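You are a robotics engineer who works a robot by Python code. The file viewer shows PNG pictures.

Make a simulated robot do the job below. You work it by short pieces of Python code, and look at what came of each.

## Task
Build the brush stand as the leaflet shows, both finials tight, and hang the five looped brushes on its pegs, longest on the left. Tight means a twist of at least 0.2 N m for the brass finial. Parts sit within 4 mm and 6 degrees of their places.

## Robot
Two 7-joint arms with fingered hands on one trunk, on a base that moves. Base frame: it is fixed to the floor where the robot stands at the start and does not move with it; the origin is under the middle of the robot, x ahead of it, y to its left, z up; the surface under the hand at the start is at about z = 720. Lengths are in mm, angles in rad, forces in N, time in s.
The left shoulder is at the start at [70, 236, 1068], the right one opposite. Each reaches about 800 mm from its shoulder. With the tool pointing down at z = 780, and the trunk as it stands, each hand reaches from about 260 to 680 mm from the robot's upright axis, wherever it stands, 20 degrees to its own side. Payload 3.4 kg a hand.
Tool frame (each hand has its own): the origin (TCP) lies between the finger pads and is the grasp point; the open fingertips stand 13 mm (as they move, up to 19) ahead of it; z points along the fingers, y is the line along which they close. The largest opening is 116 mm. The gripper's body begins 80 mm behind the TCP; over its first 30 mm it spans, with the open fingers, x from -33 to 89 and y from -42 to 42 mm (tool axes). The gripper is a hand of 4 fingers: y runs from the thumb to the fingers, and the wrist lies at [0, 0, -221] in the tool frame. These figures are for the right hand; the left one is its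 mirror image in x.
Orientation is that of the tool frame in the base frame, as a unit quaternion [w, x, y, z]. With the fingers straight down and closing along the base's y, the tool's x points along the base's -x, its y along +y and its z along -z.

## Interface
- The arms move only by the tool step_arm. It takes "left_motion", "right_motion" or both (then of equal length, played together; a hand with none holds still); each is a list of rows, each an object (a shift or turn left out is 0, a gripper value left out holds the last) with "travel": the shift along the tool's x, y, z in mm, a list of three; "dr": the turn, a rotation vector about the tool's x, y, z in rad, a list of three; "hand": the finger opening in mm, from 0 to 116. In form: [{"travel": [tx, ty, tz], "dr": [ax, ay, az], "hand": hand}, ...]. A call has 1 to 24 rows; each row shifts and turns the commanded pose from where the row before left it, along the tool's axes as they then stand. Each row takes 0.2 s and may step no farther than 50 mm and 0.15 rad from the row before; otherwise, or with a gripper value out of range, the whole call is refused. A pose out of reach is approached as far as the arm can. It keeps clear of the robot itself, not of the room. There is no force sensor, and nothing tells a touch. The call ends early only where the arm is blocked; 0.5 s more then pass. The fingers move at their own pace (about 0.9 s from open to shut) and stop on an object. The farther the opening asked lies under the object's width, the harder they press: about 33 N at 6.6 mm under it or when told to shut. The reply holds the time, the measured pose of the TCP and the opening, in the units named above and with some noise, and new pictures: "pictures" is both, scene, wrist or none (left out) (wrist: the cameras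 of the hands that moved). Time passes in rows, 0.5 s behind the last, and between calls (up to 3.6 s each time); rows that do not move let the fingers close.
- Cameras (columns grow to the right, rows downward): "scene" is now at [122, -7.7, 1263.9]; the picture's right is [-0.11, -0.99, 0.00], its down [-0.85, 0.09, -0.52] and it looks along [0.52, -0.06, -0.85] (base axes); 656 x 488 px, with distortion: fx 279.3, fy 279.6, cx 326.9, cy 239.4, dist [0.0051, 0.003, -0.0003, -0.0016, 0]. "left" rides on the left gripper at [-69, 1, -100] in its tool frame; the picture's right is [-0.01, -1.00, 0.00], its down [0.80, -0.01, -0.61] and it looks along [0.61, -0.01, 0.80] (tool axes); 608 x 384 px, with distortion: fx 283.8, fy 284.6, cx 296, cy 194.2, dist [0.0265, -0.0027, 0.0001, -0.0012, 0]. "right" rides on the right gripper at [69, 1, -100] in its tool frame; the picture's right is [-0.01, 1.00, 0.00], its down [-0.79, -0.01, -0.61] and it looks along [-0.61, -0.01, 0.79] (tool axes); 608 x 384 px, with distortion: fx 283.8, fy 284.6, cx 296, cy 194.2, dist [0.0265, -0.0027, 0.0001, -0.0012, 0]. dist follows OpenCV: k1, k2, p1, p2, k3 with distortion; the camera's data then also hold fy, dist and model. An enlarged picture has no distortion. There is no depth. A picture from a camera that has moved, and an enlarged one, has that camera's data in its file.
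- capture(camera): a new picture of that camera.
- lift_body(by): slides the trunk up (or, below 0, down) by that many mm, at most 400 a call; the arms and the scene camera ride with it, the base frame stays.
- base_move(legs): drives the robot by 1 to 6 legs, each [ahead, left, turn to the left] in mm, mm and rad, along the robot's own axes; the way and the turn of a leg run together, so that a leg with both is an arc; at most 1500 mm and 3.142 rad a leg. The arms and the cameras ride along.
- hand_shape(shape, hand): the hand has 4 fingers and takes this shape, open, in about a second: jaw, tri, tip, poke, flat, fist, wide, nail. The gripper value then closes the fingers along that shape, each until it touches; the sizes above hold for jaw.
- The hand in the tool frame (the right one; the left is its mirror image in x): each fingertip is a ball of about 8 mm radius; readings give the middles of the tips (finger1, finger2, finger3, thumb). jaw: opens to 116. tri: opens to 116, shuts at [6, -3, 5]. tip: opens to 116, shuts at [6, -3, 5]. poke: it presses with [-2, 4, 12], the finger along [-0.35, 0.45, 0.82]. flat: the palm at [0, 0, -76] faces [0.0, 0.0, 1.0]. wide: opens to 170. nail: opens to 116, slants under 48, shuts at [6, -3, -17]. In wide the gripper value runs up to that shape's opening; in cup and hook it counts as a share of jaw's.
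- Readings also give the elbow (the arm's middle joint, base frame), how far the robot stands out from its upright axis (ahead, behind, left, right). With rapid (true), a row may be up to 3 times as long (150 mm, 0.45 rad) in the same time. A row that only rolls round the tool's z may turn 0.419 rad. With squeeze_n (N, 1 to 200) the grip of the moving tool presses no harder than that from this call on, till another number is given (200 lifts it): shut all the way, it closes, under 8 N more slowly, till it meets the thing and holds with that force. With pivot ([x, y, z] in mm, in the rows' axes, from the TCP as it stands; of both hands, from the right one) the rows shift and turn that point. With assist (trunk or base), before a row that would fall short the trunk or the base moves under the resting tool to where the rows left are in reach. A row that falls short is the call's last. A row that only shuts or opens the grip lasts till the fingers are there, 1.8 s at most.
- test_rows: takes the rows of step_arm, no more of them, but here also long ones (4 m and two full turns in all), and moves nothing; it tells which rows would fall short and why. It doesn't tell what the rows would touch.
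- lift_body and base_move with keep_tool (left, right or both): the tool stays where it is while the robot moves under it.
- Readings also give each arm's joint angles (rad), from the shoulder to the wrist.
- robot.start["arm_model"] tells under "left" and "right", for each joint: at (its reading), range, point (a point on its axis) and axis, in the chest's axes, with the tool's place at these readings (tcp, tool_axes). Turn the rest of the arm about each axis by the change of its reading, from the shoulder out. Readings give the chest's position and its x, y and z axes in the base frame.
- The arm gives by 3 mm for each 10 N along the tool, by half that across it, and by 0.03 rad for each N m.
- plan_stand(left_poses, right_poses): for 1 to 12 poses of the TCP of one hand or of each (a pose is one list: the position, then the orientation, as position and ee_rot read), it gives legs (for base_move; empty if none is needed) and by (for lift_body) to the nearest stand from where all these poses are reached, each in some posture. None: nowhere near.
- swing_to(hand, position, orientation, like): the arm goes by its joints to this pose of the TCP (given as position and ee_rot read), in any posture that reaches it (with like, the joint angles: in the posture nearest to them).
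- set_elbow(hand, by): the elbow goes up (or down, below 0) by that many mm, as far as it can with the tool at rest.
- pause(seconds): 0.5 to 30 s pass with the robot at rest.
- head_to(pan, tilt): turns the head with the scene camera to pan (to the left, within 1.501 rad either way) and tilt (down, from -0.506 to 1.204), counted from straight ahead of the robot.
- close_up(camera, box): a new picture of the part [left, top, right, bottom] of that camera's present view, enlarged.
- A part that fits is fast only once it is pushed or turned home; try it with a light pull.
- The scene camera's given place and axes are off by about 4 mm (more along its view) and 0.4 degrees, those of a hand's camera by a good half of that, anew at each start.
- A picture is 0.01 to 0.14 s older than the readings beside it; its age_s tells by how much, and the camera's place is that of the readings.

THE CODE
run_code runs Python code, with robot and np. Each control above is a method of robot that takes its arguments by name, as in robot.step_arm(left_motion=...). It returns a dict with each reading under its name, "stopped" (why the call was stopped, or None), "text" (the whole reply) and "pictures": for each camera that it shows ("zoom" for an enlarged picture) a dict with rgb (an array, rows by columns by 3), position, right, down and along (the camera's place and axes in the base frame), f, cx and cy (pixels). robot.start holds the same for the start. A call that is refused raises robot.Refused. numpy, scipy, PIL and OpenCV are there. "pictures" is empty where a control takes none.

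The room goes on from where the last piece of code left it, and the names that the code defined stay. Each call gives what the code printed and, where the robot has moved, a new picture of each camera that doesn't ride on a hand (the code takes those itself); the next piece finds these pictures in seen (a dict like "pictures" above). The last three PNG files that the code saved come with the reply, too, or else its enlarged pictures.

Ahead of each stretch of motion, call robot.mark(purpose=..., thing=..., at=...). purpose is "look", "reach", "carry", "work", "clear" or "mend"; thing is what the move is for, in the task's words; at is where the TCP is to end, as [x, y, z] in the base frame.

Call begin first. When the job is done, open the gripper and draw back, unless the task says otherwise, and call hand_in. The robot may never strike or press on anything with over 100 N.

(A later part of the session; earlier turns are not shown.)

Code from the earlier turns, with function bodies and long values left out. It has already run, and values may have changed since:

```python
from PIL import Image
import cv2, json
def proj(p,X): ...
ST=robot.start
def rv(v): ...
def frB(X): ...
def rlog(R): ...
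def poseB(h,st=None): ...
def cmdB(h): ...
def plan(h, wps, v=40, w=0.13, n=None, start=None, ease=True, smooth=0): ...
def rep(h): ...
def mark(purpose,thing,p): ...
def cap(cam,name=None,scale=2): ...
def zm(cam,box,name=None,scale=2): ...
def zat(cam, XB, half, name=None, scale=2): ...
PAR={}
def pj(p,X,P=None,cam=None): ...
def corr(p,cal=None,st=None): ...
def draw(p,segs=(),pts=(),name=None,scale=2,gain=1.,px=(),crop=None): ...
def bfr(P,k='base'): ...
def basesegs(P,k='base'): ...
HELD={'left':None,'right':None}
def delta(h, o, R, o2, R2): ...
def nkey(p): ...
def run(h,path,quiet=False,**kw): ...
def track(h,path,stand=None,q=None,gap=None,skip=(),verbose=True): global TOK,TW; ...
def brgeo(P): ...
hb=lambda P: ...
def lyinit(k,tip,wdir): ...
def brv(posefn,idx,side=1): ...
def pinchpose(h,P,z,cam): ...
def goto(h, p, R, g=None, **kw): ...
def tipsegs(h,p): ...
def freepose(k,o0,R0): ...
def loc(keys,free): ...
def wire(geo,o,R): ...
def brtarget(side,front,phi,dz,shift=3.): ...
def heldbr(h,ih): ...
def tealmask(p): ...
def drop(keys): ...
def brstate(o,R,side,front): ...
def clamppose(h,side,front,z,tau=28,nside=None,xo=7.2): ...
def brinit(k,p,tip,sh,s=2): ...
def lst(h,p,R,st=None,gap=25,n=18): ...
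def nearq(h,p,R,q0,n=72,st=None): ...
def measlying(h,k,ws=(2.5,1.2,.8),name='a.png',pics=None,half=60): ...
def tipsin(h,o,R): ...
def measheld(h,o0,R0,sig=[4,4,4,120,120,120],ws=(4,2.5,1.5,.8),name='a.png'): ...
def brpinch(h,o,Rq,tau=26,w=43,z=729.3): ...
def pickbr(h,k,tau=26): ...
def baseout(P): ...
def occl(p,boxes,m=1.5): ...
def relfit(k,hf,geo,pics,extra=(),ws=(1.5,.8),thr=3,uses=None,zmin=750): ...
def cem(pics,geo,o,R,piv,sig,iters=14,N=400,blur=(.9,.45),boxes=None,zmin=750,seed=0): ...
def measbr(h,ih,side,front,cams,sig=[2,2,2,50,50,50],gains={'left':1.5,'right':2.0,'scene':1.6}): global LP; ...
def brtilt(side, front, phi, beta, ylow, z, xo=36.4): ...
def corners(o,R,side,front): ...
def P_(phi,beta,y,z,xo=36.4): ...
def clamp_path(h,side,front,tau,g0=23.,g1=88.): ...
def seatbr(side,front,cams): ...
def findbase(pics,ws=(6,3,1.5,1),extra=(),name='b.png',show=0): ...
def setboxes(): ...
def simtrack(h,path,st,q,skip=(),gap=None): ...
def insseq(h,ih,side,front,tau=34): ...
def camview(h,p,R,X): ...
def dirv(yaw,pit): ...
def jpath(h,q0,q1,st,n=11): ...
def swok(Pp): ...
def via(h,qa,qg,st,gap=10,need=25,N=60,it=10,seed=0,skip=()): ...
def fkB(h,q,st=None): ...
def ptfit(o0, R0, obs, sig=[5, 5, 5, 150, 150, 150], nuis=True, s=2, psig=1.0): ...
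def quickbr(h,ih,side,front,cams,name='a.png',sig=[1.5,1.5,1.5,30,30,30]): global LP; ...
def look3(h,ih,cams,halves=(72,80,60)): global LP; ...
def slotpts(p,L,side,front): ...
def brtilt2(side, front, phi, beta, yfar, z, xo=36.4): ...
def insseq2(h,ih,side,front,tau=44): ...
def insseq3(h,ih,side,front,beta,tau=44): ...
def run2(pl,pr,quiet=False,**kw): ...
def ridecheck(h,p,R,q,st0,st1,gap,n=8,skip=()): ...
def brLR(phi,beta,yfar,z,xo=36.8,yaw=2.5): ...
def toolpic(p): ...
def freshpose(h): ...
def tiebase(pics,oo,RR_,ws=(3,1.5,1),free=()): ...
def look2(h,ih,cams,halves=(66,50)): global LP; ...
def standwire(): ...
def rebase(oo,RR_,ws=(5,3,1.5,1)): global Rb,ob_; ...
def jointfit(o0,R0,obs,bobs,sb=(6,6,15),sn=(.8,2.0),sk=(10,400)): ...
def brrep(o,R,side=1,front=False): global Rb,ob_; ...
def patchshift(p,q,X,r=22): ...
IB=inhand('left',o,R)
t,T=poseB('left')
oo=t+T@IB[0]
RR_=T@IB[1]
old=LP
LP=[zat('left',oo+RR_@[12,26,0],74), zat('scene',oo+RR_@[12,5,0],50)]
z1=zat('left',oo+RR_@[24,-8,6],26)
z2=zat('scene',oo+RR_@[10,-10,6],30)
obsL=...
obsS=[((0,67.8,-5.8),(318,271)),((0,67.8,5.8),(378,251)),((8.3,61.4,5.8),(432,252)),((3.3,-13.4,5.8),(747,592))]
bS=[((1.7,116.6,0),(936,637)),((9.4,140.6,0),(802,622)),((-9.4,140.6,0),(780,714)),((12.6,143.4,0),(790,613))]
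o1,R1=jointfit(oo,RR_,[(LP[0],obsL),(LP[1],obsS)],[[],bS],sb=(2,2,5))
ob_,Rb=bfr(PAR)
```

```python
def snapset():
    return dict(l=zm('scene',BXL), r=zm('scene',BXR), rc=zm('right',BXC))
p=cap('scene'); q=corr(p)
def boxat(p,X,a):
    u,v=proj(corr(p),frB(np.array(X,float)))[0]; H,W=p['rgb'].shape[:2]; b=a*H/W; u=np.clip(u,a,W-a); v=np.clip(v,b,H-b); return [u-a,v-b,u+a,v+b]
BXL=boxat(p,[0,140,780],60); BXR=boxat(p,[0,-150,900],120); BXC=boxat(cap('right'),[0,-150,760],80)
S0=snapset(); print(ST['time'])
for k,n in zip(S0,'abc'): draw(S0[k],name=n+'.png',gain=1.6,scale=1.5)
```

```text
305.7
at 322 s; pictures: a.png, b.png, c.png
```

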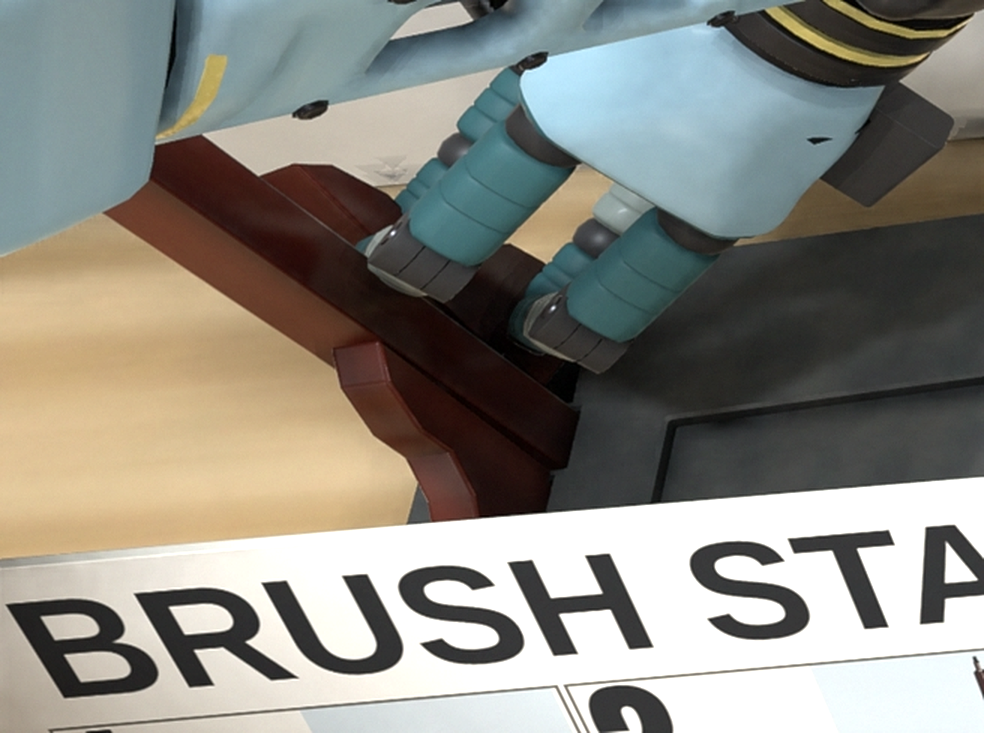

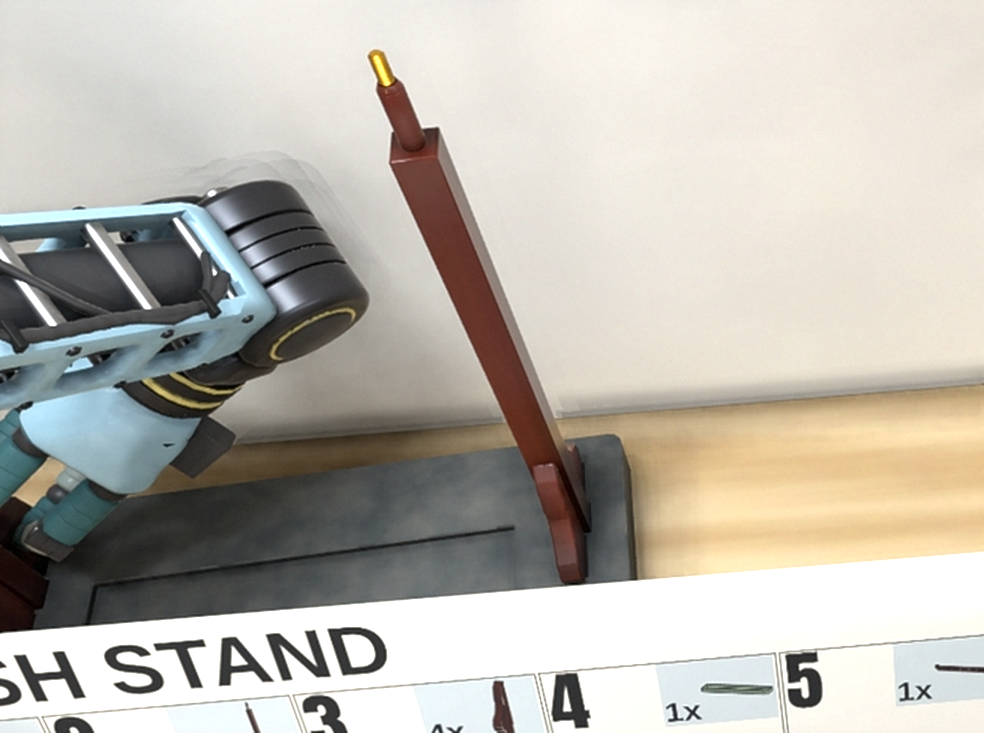

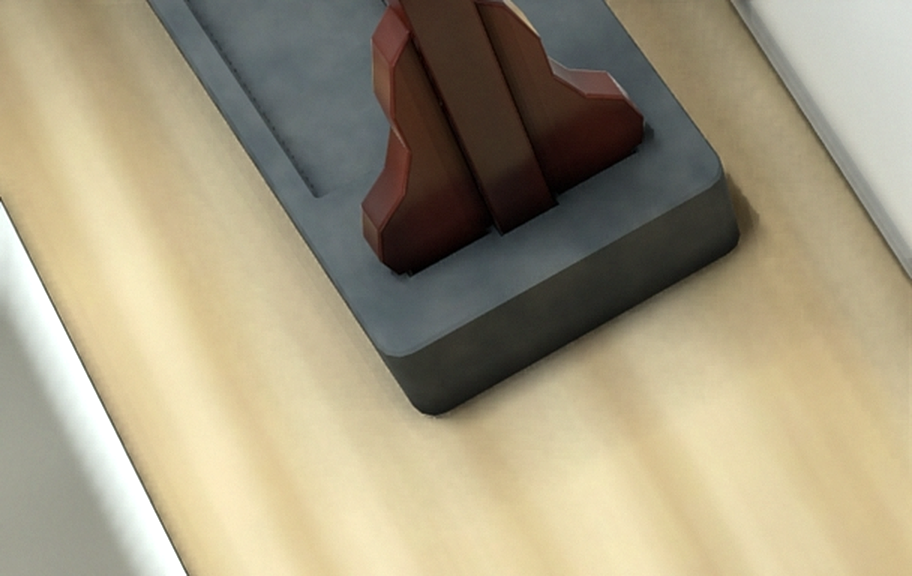

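```python
S1=snapset()
def flow(p,q,pts,r=20):
    out=[]
    for u in pts:
        g=lambda P:cv2.getRectSubPix(cv2.cvtColor(P['rgb'].astype(np.uint8),cv2.COLOR_RGB2GRAY).astype(np.float32),(2*r,2*r),(float(u[0]),float(u[1])))
        M=np.eye(2,3,dtype=np.float32)
        try: cc,M=cv2.findTransformECC(g(p),g(q),M,cv2.MOTION_TRANSLATION,(3,100,1e-5),None,3); out.append((np.round(u).tolist(),M[:,2].round(1).tolist(),round(cc,2)))
        except Exception as e: out.append(None)
    return out
ob_,Rb=bfr(PAR); Bp=lambda X:ob_+Rb@np.array(X,float)
print('left',flow(S0['l'],S1['l'],pj(S0['l'],np.array([Bp(x) for x in ([1.7,116.6,0],[-9,141,0],[-12,144,66])]))))
print('right',flow(S0['r'],S1['r'],pj(S0['r'],np.array([Bp(x) for x in ([60,-180,0],[1.7,-116.6,0],[0,-150,264],[0,-150,300])]))))
print('rcam',flow(S0['rc'],S1['rc'],pj(S0['rc'],np.array([Bp(x) for x in ([60,-180,0],[-60,-180,0],[-51,-116.6,0],[-12,-156,66])]))))
print([S0[k]['f'] for k in S0]); rep('left')
draw(S1['l'],name='a.png',gain=1.8,scale=2)
```

```text
left [([440.0, 281.0], [0.30000001192092896, -0.4000000059604645], 0.97), ([373.0, 311.0], [0.30000001192092896, -0.699999988079071], 0.99), ([253.0, 235.0], [-0.5, 0.20000000298023224], 0.99)]
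right [([413.0, 289.0], [0.10000000149011612, -0.10000000149011612], 0.99), ([342.0, 352.0], [-0.20000000298023224, -0.20000000298023224], 0.93), ([273.0, 99.0], [0.30000001192092896, -0.30000001192092896], 0.98), ([250.0, 44.0], [0.30000001192092896, -0.30000001192092896], 0.96)]
rcam [([481.0, 113.0], [0.6000000238418579, -0.0], 1.0), ([251.0, 240.0], [0.6000000238418579, -0.0], 1.0), ([203.0, 130.0], [0.10000000149011612, -0.6000000238418579], 0.91), ([262.0, 27.0], [0.800000011920929, -0.4000000059604645], 0.99)]
[1542.2, 768.6, 1092.2]
left t 305.7 at [ 28.8 142.4 790. ] err [0.4 0.4 2. ] rot err mrad [ 0.9  3.4 -2.3] gap 4.0 q [1.51, 0.48, -2.24, 1.06, 1.18, -1.71, -2.56] elb [-167.   56. 1073.] chest z 1110.4
at 324 s; pictures: a.png
```

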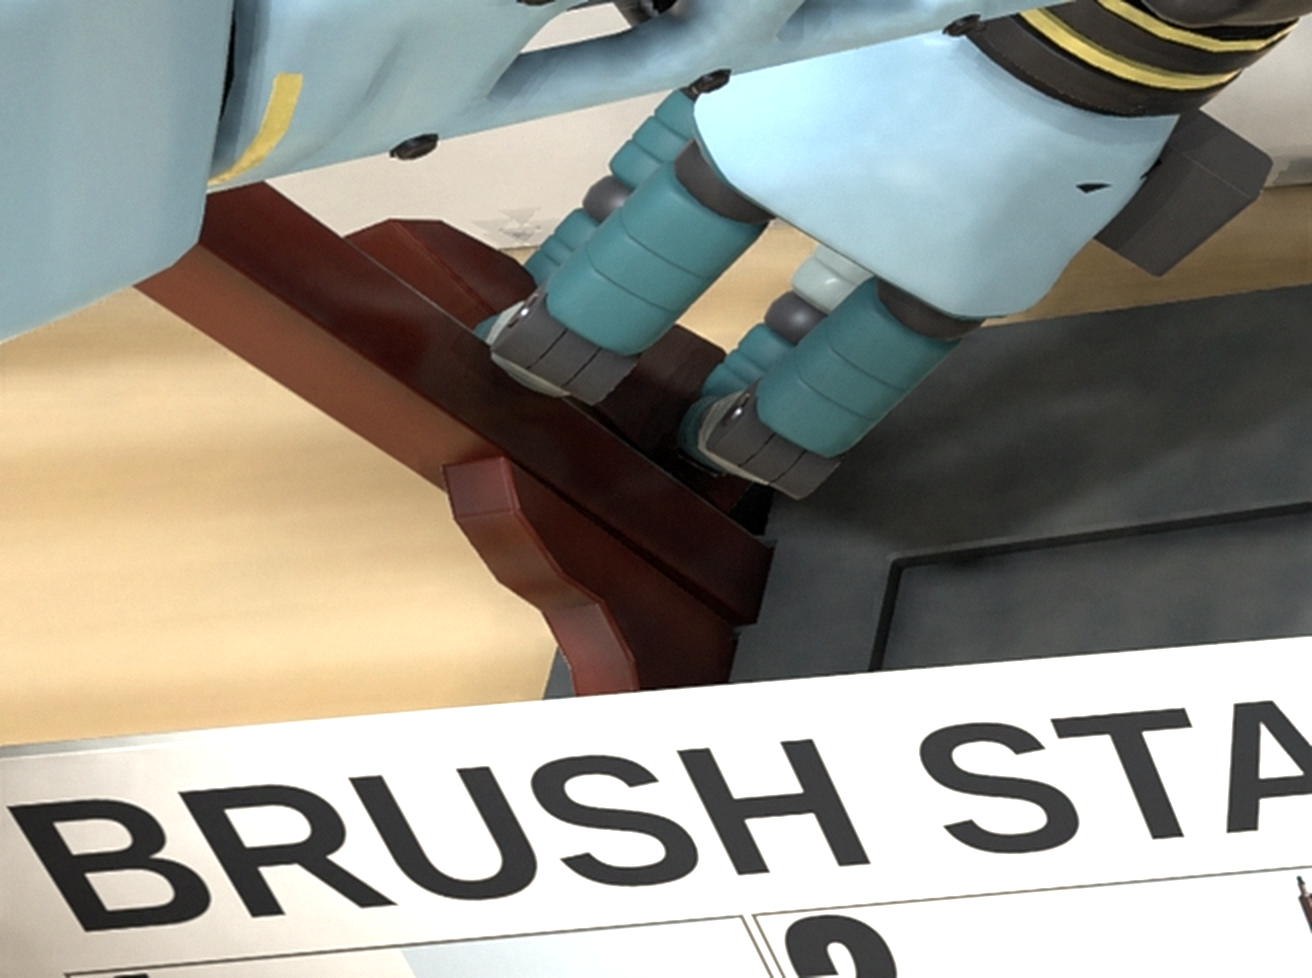

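```python
LP=[zat('left',oo+RR_@[12,26,0],74), zat('scene',oo+RR_@[12,5,0],50)]
for p,n,g in zip(LP,'ab',(2.2,2.8)): draw(p,name=n+'.png',gain=g,scale=2)
im=draw(LP[1],gain=4.5,scale=5,crop=[1550,1150,2250,1750]); Image.fromarray(im).save('c.png')
```

```text
at 327 s; pictures: a.png, b.png, c.png
```

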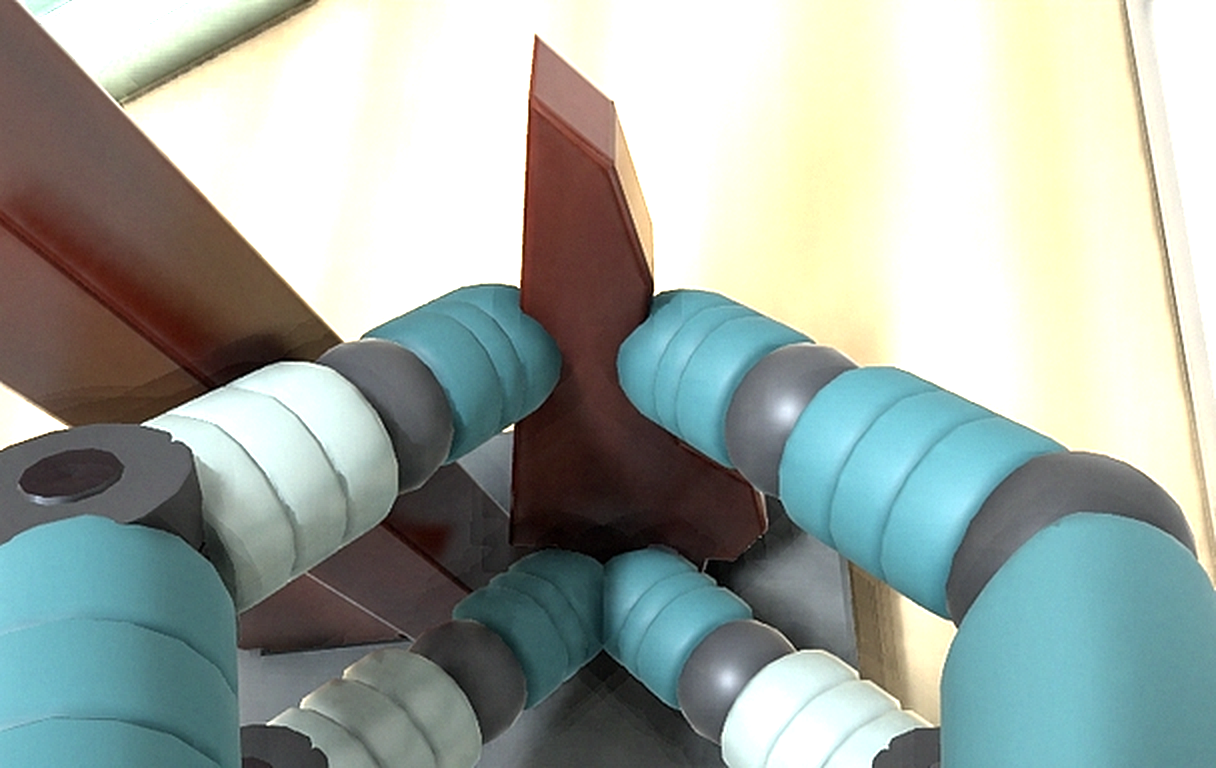

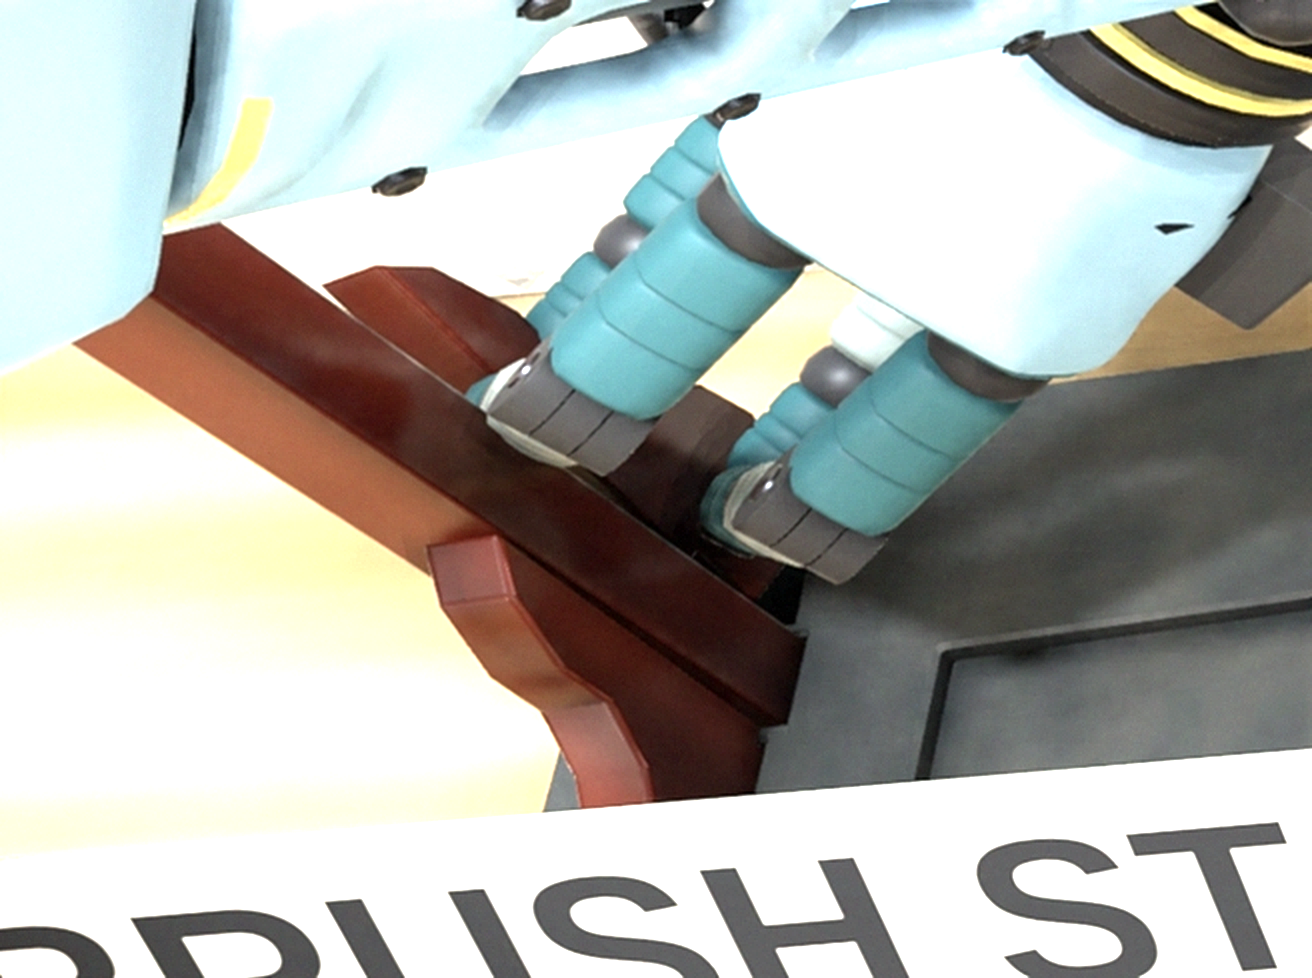

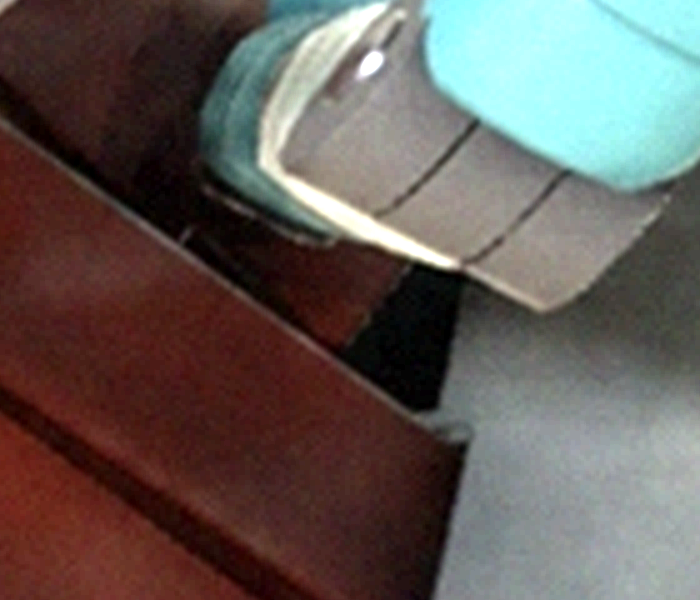

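```python
obsL=[((0,67.8,5.8),(533,102)),((0,67.8,-5.8),(536,35)),((8.3,61.4,5.8),(613,164)),((8.3,61.4,-5.8),(614,101)),((14.2,48.3,5.8),(652,292)),((0,0,5.8),(511,544)),((29.2,0,5.8),(706,559)),((33.2,0,5.8),(737,561)),((36.2,7.9,5.8),(767,529))]
obsS=[((0,67.8,-5.8),(324,286)),((0,67.8,5.8),(380,266)),((8.3,61.4,5.8),(432,267)),((3.3,-13.4,5.8),(755,603))]
bS=[((1.7,116.6,0),(943,651)),((9.4,140.6,0),(807,634)),((-9.4,140.6,0),(786,726)),((12.6,143.4,0),(796,623))]
bL=[((-39.5,143.4,0),(260,656)),((-12.6,143.4,0),(415,641))]
o1,R1=jointfit(o1,R1,[(LP[0],obsL),(LP[1],obsS)],[bL,bS],sb=(2,2,5))
ob_,Rb=bfr(PAR); brstate(o1,R1,1,False); corners(o1,R1,1,False); tipsin('left',o1,R1)
Image.fromarray(np.hstack([draw(p,wire(brgeo(PAR),o1,R1)+[tuple(s) for s in basesegs(PAR)]+[tuple(s) for s in baseout(PAR)],gain=1.9,scale=1.5,crop=[110,0,760,576] if p['cam']!='scene' else [210,80,760,656]) for p in LP])).save('c.png')
print(ST['left_fingertips'])
```

```text
left [[-3, -3], [0, -2], [1, 8], [0, 4], [3, -5], [-1, 2], [3, 0], [-2, -1], [1, 1], [4, -1], [-10, 1]]
   scene [[-4, 1], [-1, -1], [5, 1], [-1, 2], [-5, 1], [2, 1], [1, -3], [1, -1]]
 base [  2.9  -3.9 749.2  58.2] [array([ 0. , -0.1, -0.8,  0.1,  0.1,  0.2]), array([-0.3,  0.2, -0.1, -0.8, -1.4, -0.5])]
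 outer corner [35.9  0.7 -3.4] inner corner [11.8  1.8  6.1] tip [38.3 22.3 80.4] lean 22.0 sideways 14.5 yaw -2.3
  corner on hand side / far side (out, toward hand, up): [[36.2, 5.1, -2.0], [35.5, -6.5, -5.0]]
  tips in part [[-2.7, 38.3, 7.0], [8.2, 4.6, 19.3], [19.0, 5.6, 18.7], [19.5, 41.0, 8.0]]
[[-18.0, 13.0, 4.6], [18.8, 5.7, 3.3], [18.7, -5.1, 4.0], [-18.0, -9.3, 3.6]]
at 327 s; pictures: c.png
```

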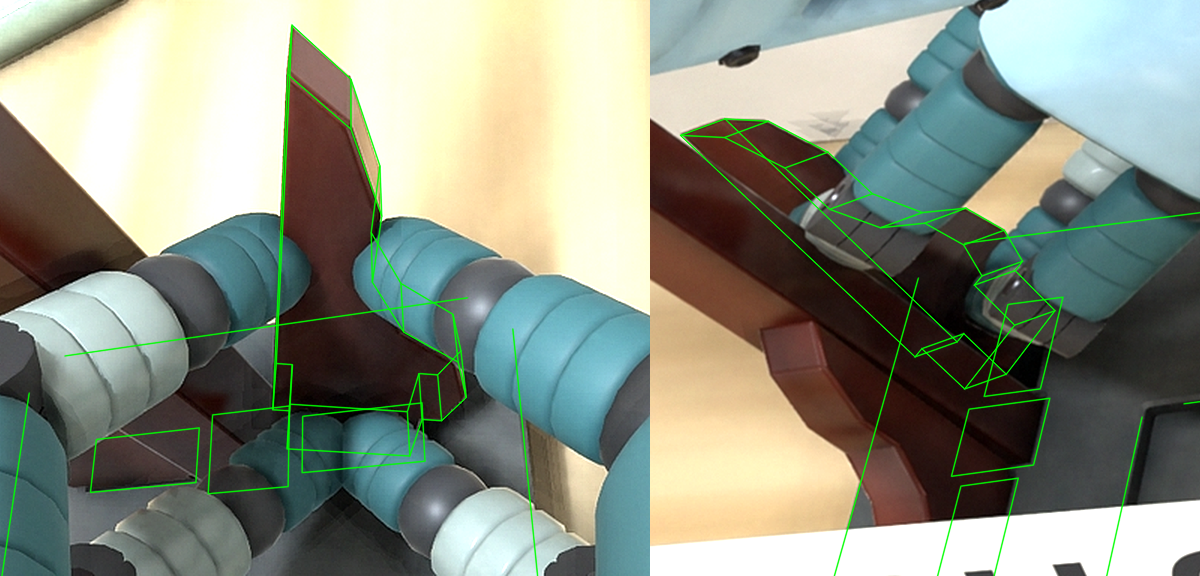

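```python
tipsin('left',oo,RR_)
n=Rb.T@R1[:,2]; print(' true yaw %.1f tilt %.1f'%(np.degrees(np.arctan2(n[0],-n[1])),np.degrees(np.arcsin(n[2]))))
o2,R2=brLR(22,14.5,6.5,-5,35.5,0); print('zero move',[x.round(3) for x in (o2-o1,rlog(R2@R1.T))])
for beta,z,yaw,phi in ((9,-6,0,22),(7,-7,0,22),(5,-8,0,22),(7,-7,2,22),(7,-7,-2,22),(7,-7,0,20)):
    p,R=delta('left',o1,R1,*brLR(phi,beta,6.6,z,35.8,yaw)); pth=plan('left',[(p,R)],v=3,w=.03)
    print(beta,z,yaw,phi,p.round(1),'wrist',(p-221*R[:,2]).round(0)); track('left',pth)
c,C=cmdB('left'); print(c,(c-221*C[:,2]).round(0)); track('left',[[c,C,0]])
```

```text
tips in part [[-1.3, 33.6, 3.6], [10.2, 0.9, 17.8], [20.9, 1.8, 16.5], [20.8, 36.2, 3.2]]
 true yaw 3.3 tilt 14.4
zero move [array([-0.2,  1.3,  0. ]), array([-0. , -0. , -0.1])]
9 -6 0 22 [ 28.1 138.  785.7] wrist [ 57. -59. 882.]
  track 5 rows; ik fails [] end q [1.48, 0.42, -2.29, 1.05, 1.13, -1.73, -2.53] {'wall': (4, 'fore', 0), 'leaf': (13, 'fore', 4), 'table': (30, 'held', 2), 'base': (-1, 'held', 1), 'postL': (2, 'held', 0), 'postR': (50, 'fore', 4), 'brLF': (21, 'held', 0), 'brLFt': (23, 'hand', 0)}
7 -7 0 22 [ 28.2 136.5 784.1] wrist [ 58. -63. 874.]
  track 6 rows; ik fails [] end q [1.46, 0.39, -2.3, 1.02, 1.13, -1.74, -2.52] {'wall': (3, 'fore', 0), 'leaf': (8, 'fore', 5), 'table': (29, 'held', 3), 'base': (-3, 'held', 5), 'postL': (2, 'held', 0), 'postR': (46, 'fore', 5), 'brLF': (21, 'held', 0), 'brLFt': (23, 'hand', 0)}
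5 -8 0 22 [ 28.3 135.  782.5] wrist [ 58. -68. 865.]
  track 7 rows; ik fails [] end q [1.43, 0.36, -2.31, 0.98, 1.12, -1.76, -2.52] {'wall': (3, 'fore', 0), 'leaf': (4, 'fore', 6), 'table': (27, 'held', 6), 'base': (-4, 'held', 6), 'postL': (2, 'held', 0), 'postR': (42, 'fore', 6), 'brLF': (21, 'held', 0), 'brLFt': (23, 'hand', 0), 'brRRt': (52, 'fore', 6)}
7 -7 2 22 [ 27.6 136.5 784.1] wrist [ 50. -64. 874.]
  track 7 rows; ik fails [] end q [1.47, 0.41, -2.31, 1.07, 1.1, -1.73, -2.51] {'wall': (4, 'fore', 0), 'leaf': (10, 'fore', 6), 'table': (29, 'held', 4), 'base': (-3, 'held', 6), 'postL': (2, 'held', 0), 'postR': (43, 'fore', 6), 'brLF': (20, 'held', 1), 'brLFt': (22, 'hand', 1), 'brRRt': (58, 'fore', 6)}
7 -7 -2 22 [ 28.8 136.5 784.1] wrist [ 65. -62. 874.]
  track 6 rows; ik fails [] end q [1.44, 0.37, -2.29, 0.96, 1.14, -1.75, -2.54] {'wall': (3, 'fore', 0), 'leaf': (6, 'fore', 5), 'table': (29, 'held', 3), 'base': (-3, 'held', 5), 'postL': (2, 'held', 0), 'postR': (50, 'fore', 5), 'brLF': (21, 'held', 0), 'brLFt': (23, 'hand', 0)}
7 -7 0 20 [ 26.8 136.4 784. ] wrist [ 54. -64. 874.]
  track 6 rows; ik fails [] end q [1.46, 0.41, -2.3, 1.05, 1.12, -1.74, -2.48] {'wall': (4, 'fore', 0), 'leaf': (9, 'fore', 5), 'table': (29, 'held', 3), 'base': (-3, 'held', 5), 'postL': (2, 'held', 0), 'postR': (45, 'fore', 5), 'brLF': (20, 'held', 0), 'brLFt': (22, 'hand', 1), 'brRRt': (59, 'fore', 5)}
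[ 28.3 142.1 788. ] [ 68. -43. 903.]
  track 1 rows; ik fails [] end q [1.5, 0.46, -2.24, 1.04, 1.19, -1.71, -2.56] {'wall': (3, 'fore', 0), 'leaf': (20, 'fore', 0), 'table': (31, 'held', 0), 'base': (0, 'held', 0), 'postL': (2, 'held', 0), 'brLF': (21, 'held', 0), 'brLFt': (23, 'hand', 0)}
at 327 s; pictures: none, as the robot has not moved
```

```python
p1,Rr1=delta('left',o1,R1,*brLR(22,10,6.8,-5.5,35.8,0.0)); p2,Rr2=delta('left',o1,R1,*brLR(22,7,6.7,-8,35.7,0.5))
pth=plan('left',[(p1,Rr1),(p2,Rr2)],v=3,w=.03); track('left',pth)
t,T=poseB('left'); IB=(T.T@(o1-t),T.T@R1); heldbr('left',IB)
mark('carry','bracket into the left rear slot',p2)
run('left',pth)
t,T=poseB('left'); oo=t+T@IB[0]; RR_=T@IB[1]
brstate(oo,RR_,1,False); corners(oo,RR_,1,False); print(ST['left_fingertips'])
LP=[zat('left',oo+RR_@[12,26,0],74), zat('scene',oo+RR_@[12,5,0],50)]
for p,n,g in zip(LP,'ab',(2.2,2.8)): draw(p,name=n+'.png',gain=g,scale=2)
Image.fromarray(np.hstack([draw(p,wire(brgeo(PAR),oo,RR_)+[tuple(s) for s in basesegs(PAR)]+[tuple(s) for s in baseout(PAR)],gain=1.9,scale=1.5,crop=[110,0,760,576] if p['cam']!='scene' else [210,80,760,656]) for p in LP])).save('c.png')
```

```text
track 6 rows; ik fails [] end q [1.46, 0.4, -2.3, 1.03, 1.12, -1.74, -2.52] {'wall': (4, 'fore', 0), 'leaf': (8, 'fore', 5), 'table': (28, 'held', 4), 'base': (-4, 'held', 5), 'postL': (2, 'held', 0), 'postR': (45, 'fore', 5), 'brLF': (21, 'held', 0), 'brLFt': (22, 'hand', 1), 'brRRt': (59, 'fore', 5)}
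left t 329.0 at [ 27.7 138.2 782.9] err [-0.2  1.6 -0.2] rot err mrad [-0.8 -2.4  5.4] gap 4.0 q [1.46, 0.41, -2.29, 1.04, 1.11, -1.74, -2.51] elb [-165.   38. 1064.] chest z 1110.3
 outer corner [35.3  2.  -9.3] inner corner [11.2  3.2  0.2] tip [38.3 12.7 76.5] lean 21.8 sideways 6.6 yaw -2.7
  corner on hand side / far side (out, toward hand, up): [[35.2, 4.0, -8.8], [35.3, -7.9, -10.3]]
[[-18.0, 13.0, 4.6], [18.8, 5.7, 3.3], [18.7, -5.1, 4.0], [-18.0, -9.3, 3.6]]
at 329 s; pictures: scene, a.png, b.png, c.png
```

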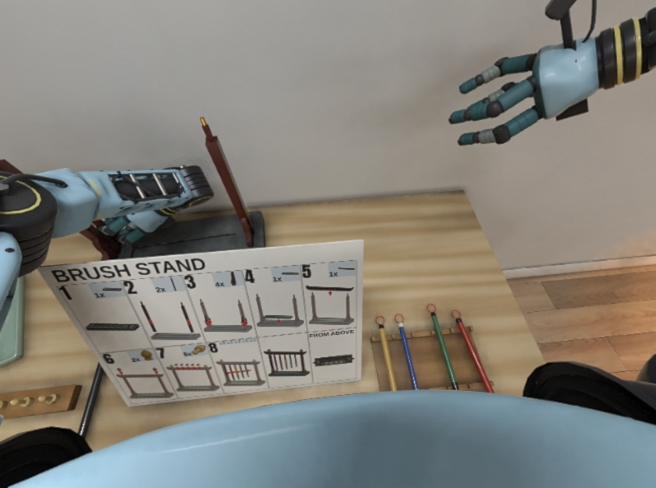

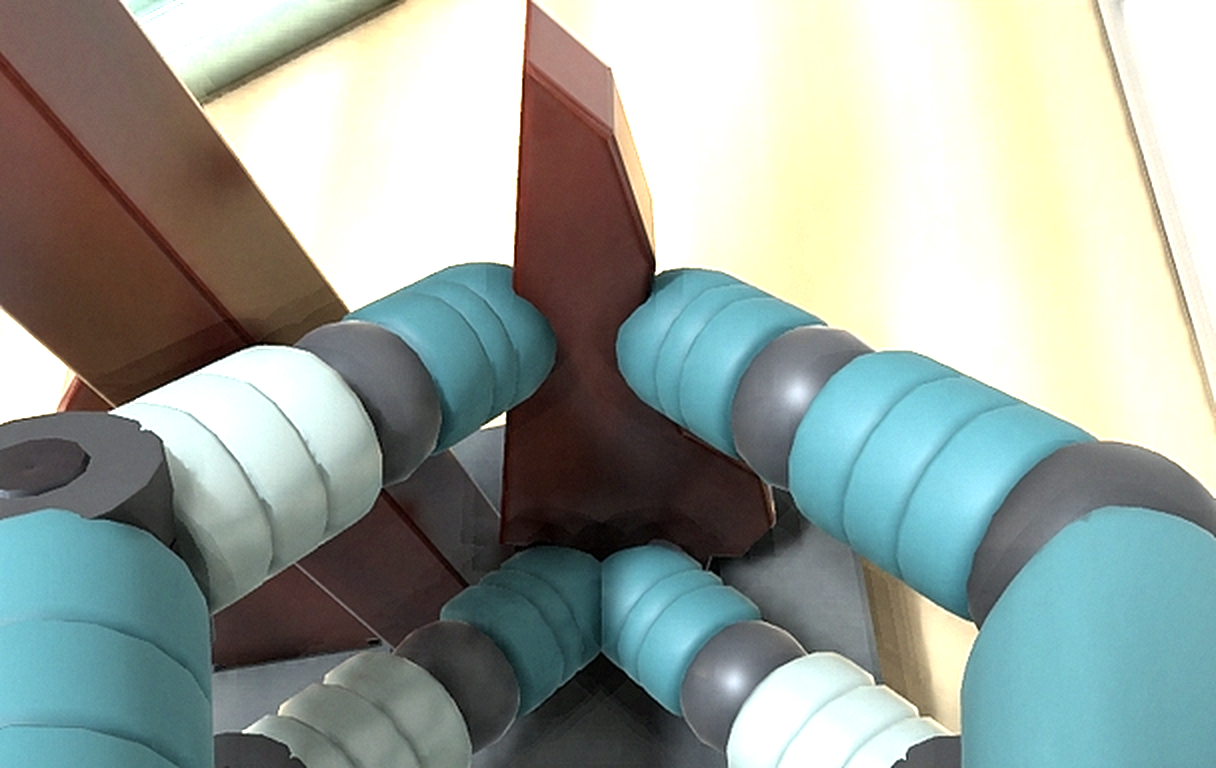

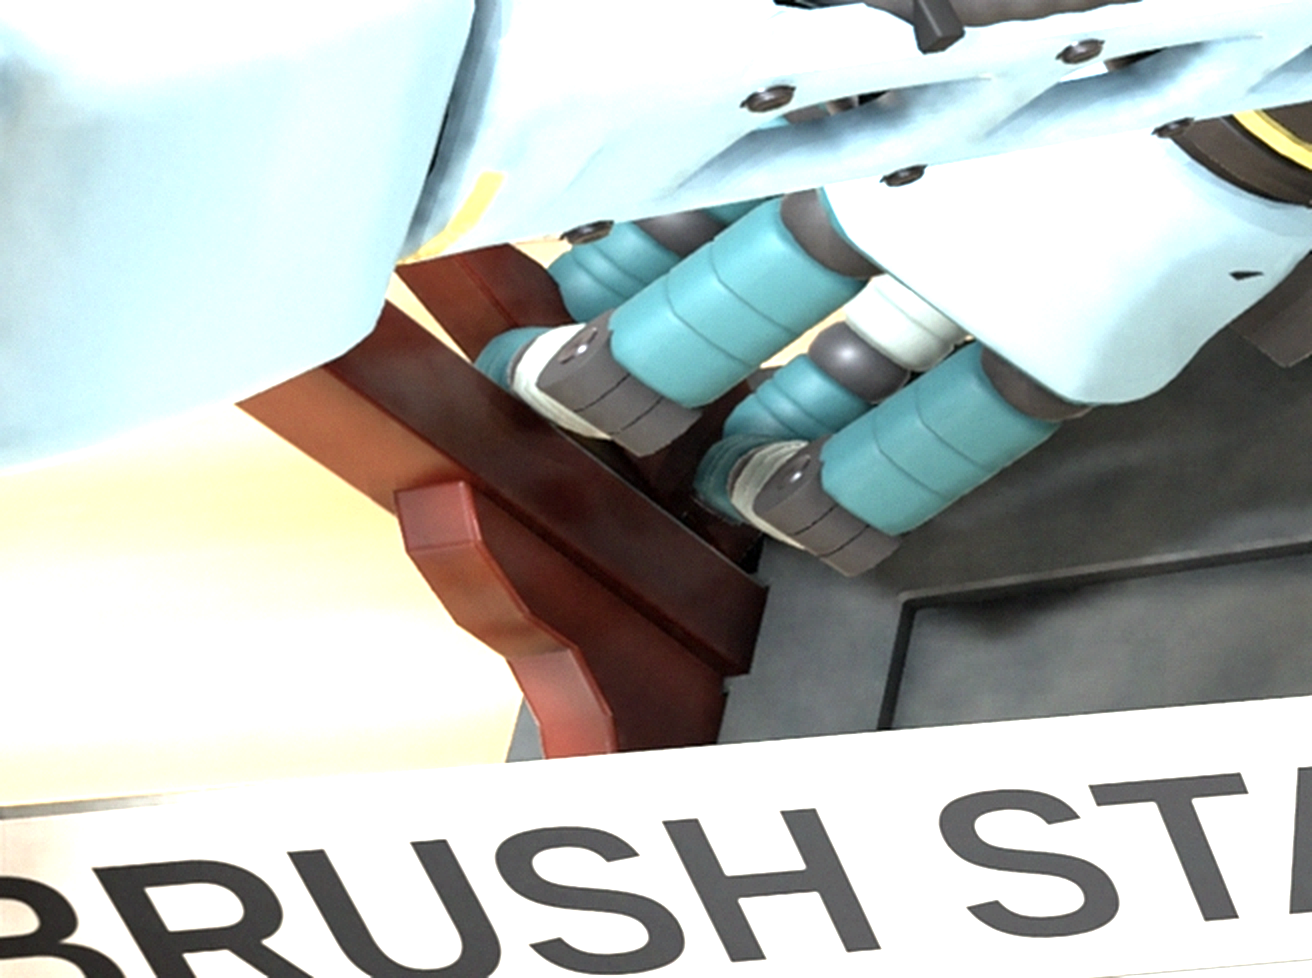

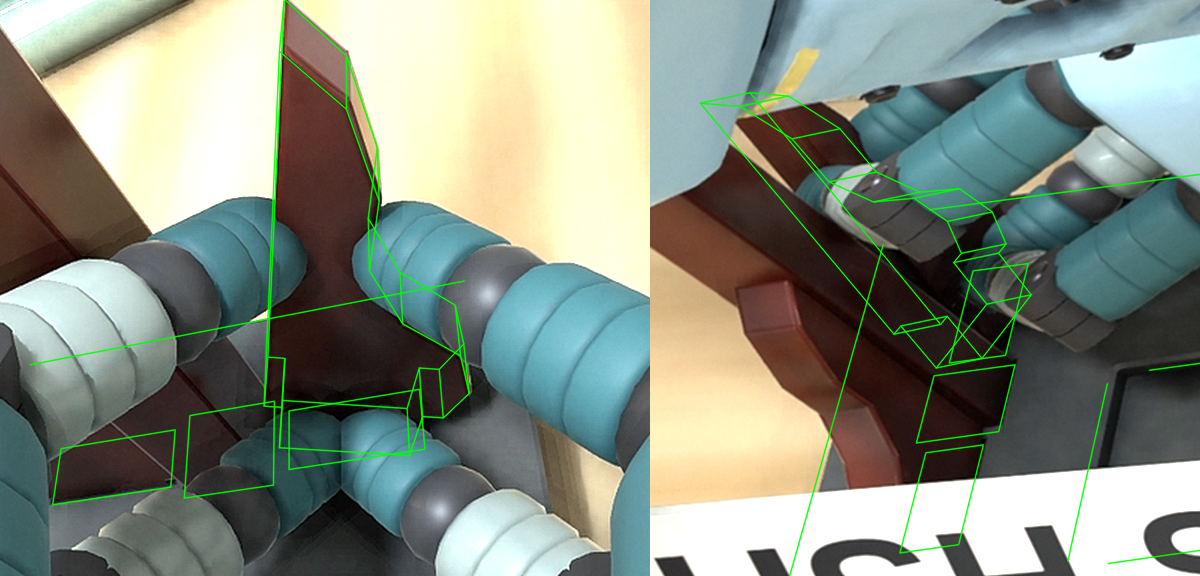

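```python
c,C=cmdB('left'); print('tau now',np.degrees(np.arcsin(-C[2,2])).round(1),C.round(2))
hl=HELD['left']; HELD['left']=None
for tau in (34,38,44,50):
    pth=clamp_path('left',1,False,tau,g0=23,g1=94); p,R,_=pth[-1]; print(tau,p.round(1),(p-221*R[:,2]).round(0),len(pth)); track('left',pth)
HELD['left']=hl
```

```text
tau now 23.9 [[-0.2 -1.  -0.1]
 [-0.4 -0.   0.9]
 [-0.9  0.3 -0.4]]
34 [  2.3 130.6 781.3] [ 13. -52. 905.] 16
  track 16 rows; ik fails [] end q [1.56, 0.62, -2.24, 1.4, 1.07, -1.69, -2.15] {'wall': (14, 'fore', 0), 'leaf': (8, 'fore', 0), 'table': (33, 'hand', 0), 'base': (2, 'hand', 0), 'postL': (-4, 'hand', 0), 'postR': (15, 'fore', 9), 'brLF': (8, 'hand', 15), 'brLFt': (5, 'hand', 7), 'brRRt': (49, 'fore', 6)}
38 [  2.3 129.7 782.3] [ 12. -44. 918.] 16
  track 16 rows; ik fails [] end q [1.58, 0.67, -2.22, 1.44, 1.09, -1.66, -2.18] {'wall': (14, 'fore', 0), 'leaf': (8, 'fore', 0), 'table': (33, 'hand', 0), 'base': (2, 'hand', 0), 'postL': (-4, 'hand', 0), 'postR': (19, 'fore', 9), 'brLF': (11, 'hand', 0), 'brLFt': (5, 'hand', 7), 'brRRt': (49, 'fore', 6)}
44 [  2.4 128.5 784. ] [ 12. -30. 938.] 17
  track 17 rows; ik fails [] end q [1.61, 0.74, -2.19, 1.49, 1.12, -1.61, -2.22] {'wall': (14, 'fore', 0), 'leaf': (8, 'fore', 0), 'table': (33, 'hand', 0), 'base': (2, 'hand', 0), 'postL': (-4, 'hand', 0), 'postR': (24, 'fore', 9), 'brLF': (11, 'hand', 0), 'brLFt': (4, 'hand', 7), 'brRRt': (49, 'fore', 6)}
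50 [  2.5 127.6 785.8] [ 11. -14. 955.] 18
  track 18 rows; ik fails [] end q [1.63, 0.8, -2.15, 1.52, 1.15, -1.55, -2.26] {'wall': (14, 'fore', 0), 'leaf': (8, 'fore', 0), 'table': (33, 'hand', 0), 'base': (2, 'hand', 0), 'postL': (-4, 'hand', 0), 'postR': (27, 'fore', 6), 'brLF': (11, 'hand', 0), 'brLFt': (4, 'hand', 7), 'brRRt': (49, 'fore', 6)}
at 329 s; pictures: none, as the robot has not moved
```

```python
HELD['left']=None
c,C=cmdB('left'); pq,Rq_=clamppose('left',1,False,45,44,xo=7.5)
pth=[[c+[.7,0,0],C,18.]]*3+[[c+np.array(d,float),C,18.] for d in ([1,-3,1],[2,-8,3],[2,-16,7],[1,-25,12])]
rest=plan('left',[(pq+[12,-31,13],C@rv(.6*rlog(C.T@Rq_))),(pq+[0,-26,9],Rq_)],start=tuple(pth[-1][:2]),v=8,w=.08)
for r_,g in zip(rest,[30,55,80]+[94]*20): r_[2]=float(g)
pth+=rest; track('left',pth[3:]); print(TOK,TW)
assert TOK and TW>=-3
mark('reach','left rear bracket, wide hold across post',pq)
run('left',pth)
LP=[zat('left',ob_+Rb@[8,150,30],90), zat('scene',ob_+Rb@[8,150,20],60)]
for p,n,g in zip(LP,'ab',(2.0,2.4)): draw(p,name=n+'.png',gain=g,scale=2)
```

```text
track 11 rows; ik fails [] end q [1.62, 0.69, -2.16, 1.51, 1.15, -1.66, -2.18] {'wall': (12, 'fore', 1), 'leaf': (8, 'fore', 0), 'table': (35, 'hand', 0), 'base': (4, 'hand', 0), 'postL': (-1, 'hand', 0), 'postR': (22, 'fore', 5), 'brLF': (15, 'hand', 0), 'brLFt': (12, 'hand', 5), 'brRRt': (49, 'fore', 3)}
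True -1
left t 332.9 at [  2.4 103.  792.1] err [-0.4  0.5 -0.9] rot err mrad [3.8 1.5 5.2] gap 94.7 q [1.61, 0.7, -2.16, 1.51, 1.14, -1.66, -2.17] elb [-194.  106. 1107.] chest z 1113.0
at 333 s; pictures: scene, a.png, b.png
```

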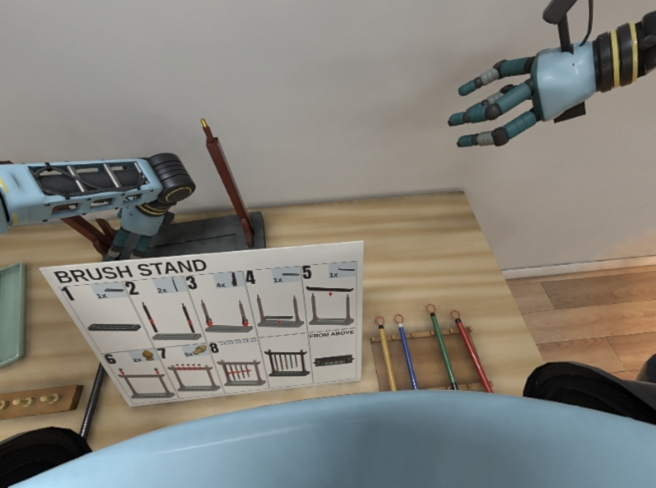

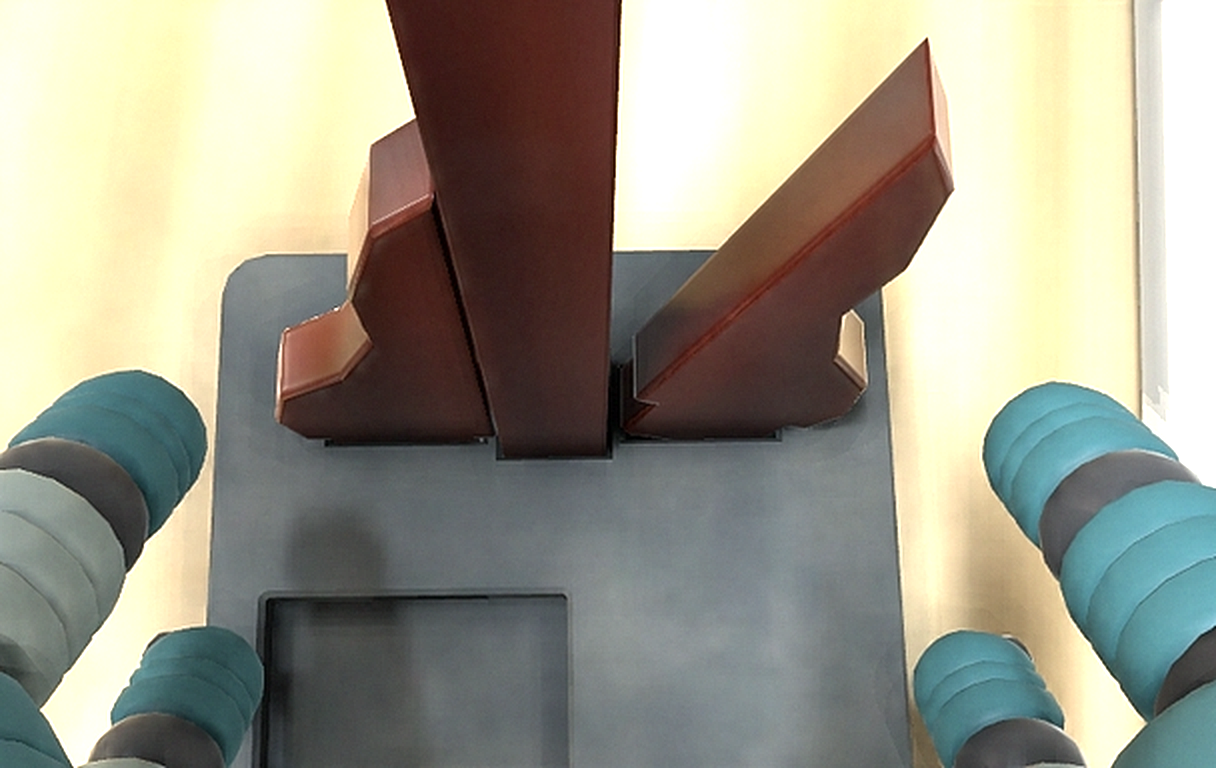

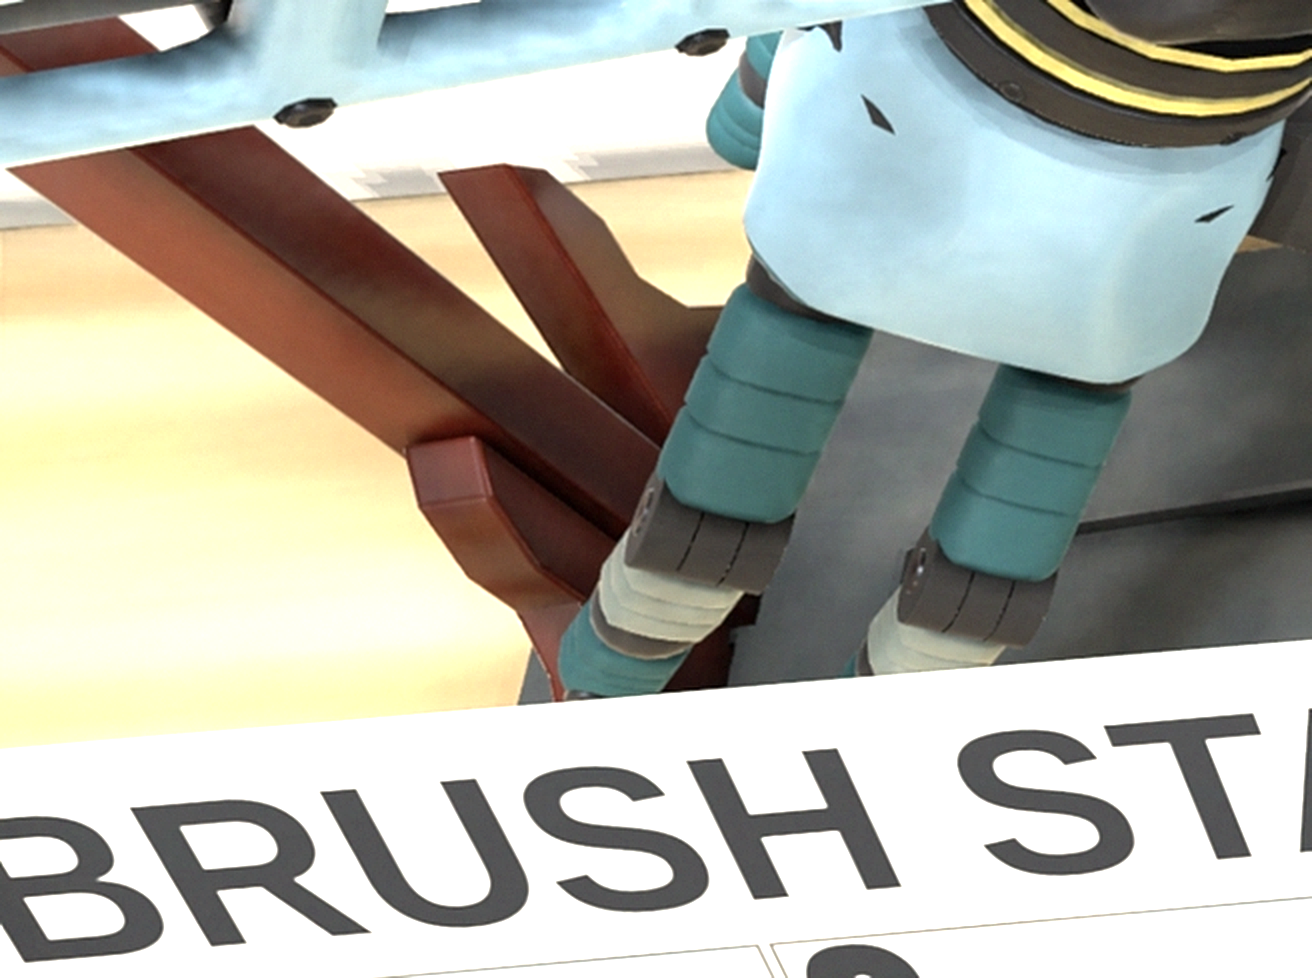

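```python
findbase([LP[0],zat('scene',[0,0,750],200),zat('right',ob_+[0,-150,0],120)]); ob_,Rb=bfr(PAR)
obsL=[((0,67.8,-5.8),(927,38)),((0,67.8,5.8),(934,138)),((8.3,61.4,5.8),(953,190)),((14.2,48.3,5.8),(906,270)),((14.6,35.4,5.8),(843,316)),((21.4,24.6,5.8),(836,360)),((32.3,17.9,5.8),(864,388)),((0,0,5.8),(636,398)),((0,0,-5.8),(636,337)),((3.2,0,5.8),(657,405)),((3.3,-13.4,5.8),(622,428))]
obsS=[((0,67.8,-5.8),(439,173)),((0,67.8,5.8),(503,164)),((8.3,61.4,5.8),(547,169)),((14.2,48.3,5.8),(603,220)),((14.6,35.4,5.8),(638,277)),((21.4,24.6,5.8),(687,307))]
o0,R0=brtarget(1,False,30,-12)
o1,R1=ptfit(o0,R0,[(LP[0],obsL),(LP[1],obsS)]); brstate(o1,R1,1,False); corners(o1,R1,1,False)
L=lambda X:(Rb.T@(X-ob_)-[0,150,0]).round(1)
print([L(o1+R1@[u,w,0]).tolist() for u,w in ((8.3,61.4),(14.2,48.3),(14.6,35.4),(21.4,24.6),(32.3,17.9),(36.2,7.9),(33.2,0),(29.2,0))])
draw(LP[0],wire(brgeo(PAR),o1,R1)+[tuple(s) for s in basesegs(PAR)],name='a.png',gain=1.8,scale=2); print(ST['left_fingertips'])
```

```text
base [  5.2  -3.3 749.1  82.4] change [ 2.3  0.6 -0.1 24.2] [0.5 0.5 0.2 1.7]
 px res [np.float64(1.2), np.float64(1.4)] k [  -4.     0.7   -0.2    9.6 -114.9   -8.6] [0.2 0.3 0.4 5.3 3.8 9. ]
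 outer corner [35.5  0.9 -9.9] inner corner [11.7  1.   0.4] tip [41.   0.8 76.5] lean 23.4 sideways -0.2 yaw -0.4
  corner on hand side / far side (out, toward hand, up): [[35.3, 5.1, -10.1], [35.4, -6.9, -10.1]]
[[46.0, 0.7, 67.2], [46.2, 0.7, 52.8], [41.5, 0.8, 40.8], [43.4, 0.8, 28.2], [50.8, 0.7, 17.7], [50.4, 0.7, 7.0], [44.5, 0.8, 0.9], [40.8, 0.8, 2.5]]
[[-19.8, 54.4, 4.9], [19.5, 55.7, 5.6], [18.5, -54.3, 4.3], [-18.1, -55.3, 5.7]]
at 333 s; pictures: b.png, a.png
```

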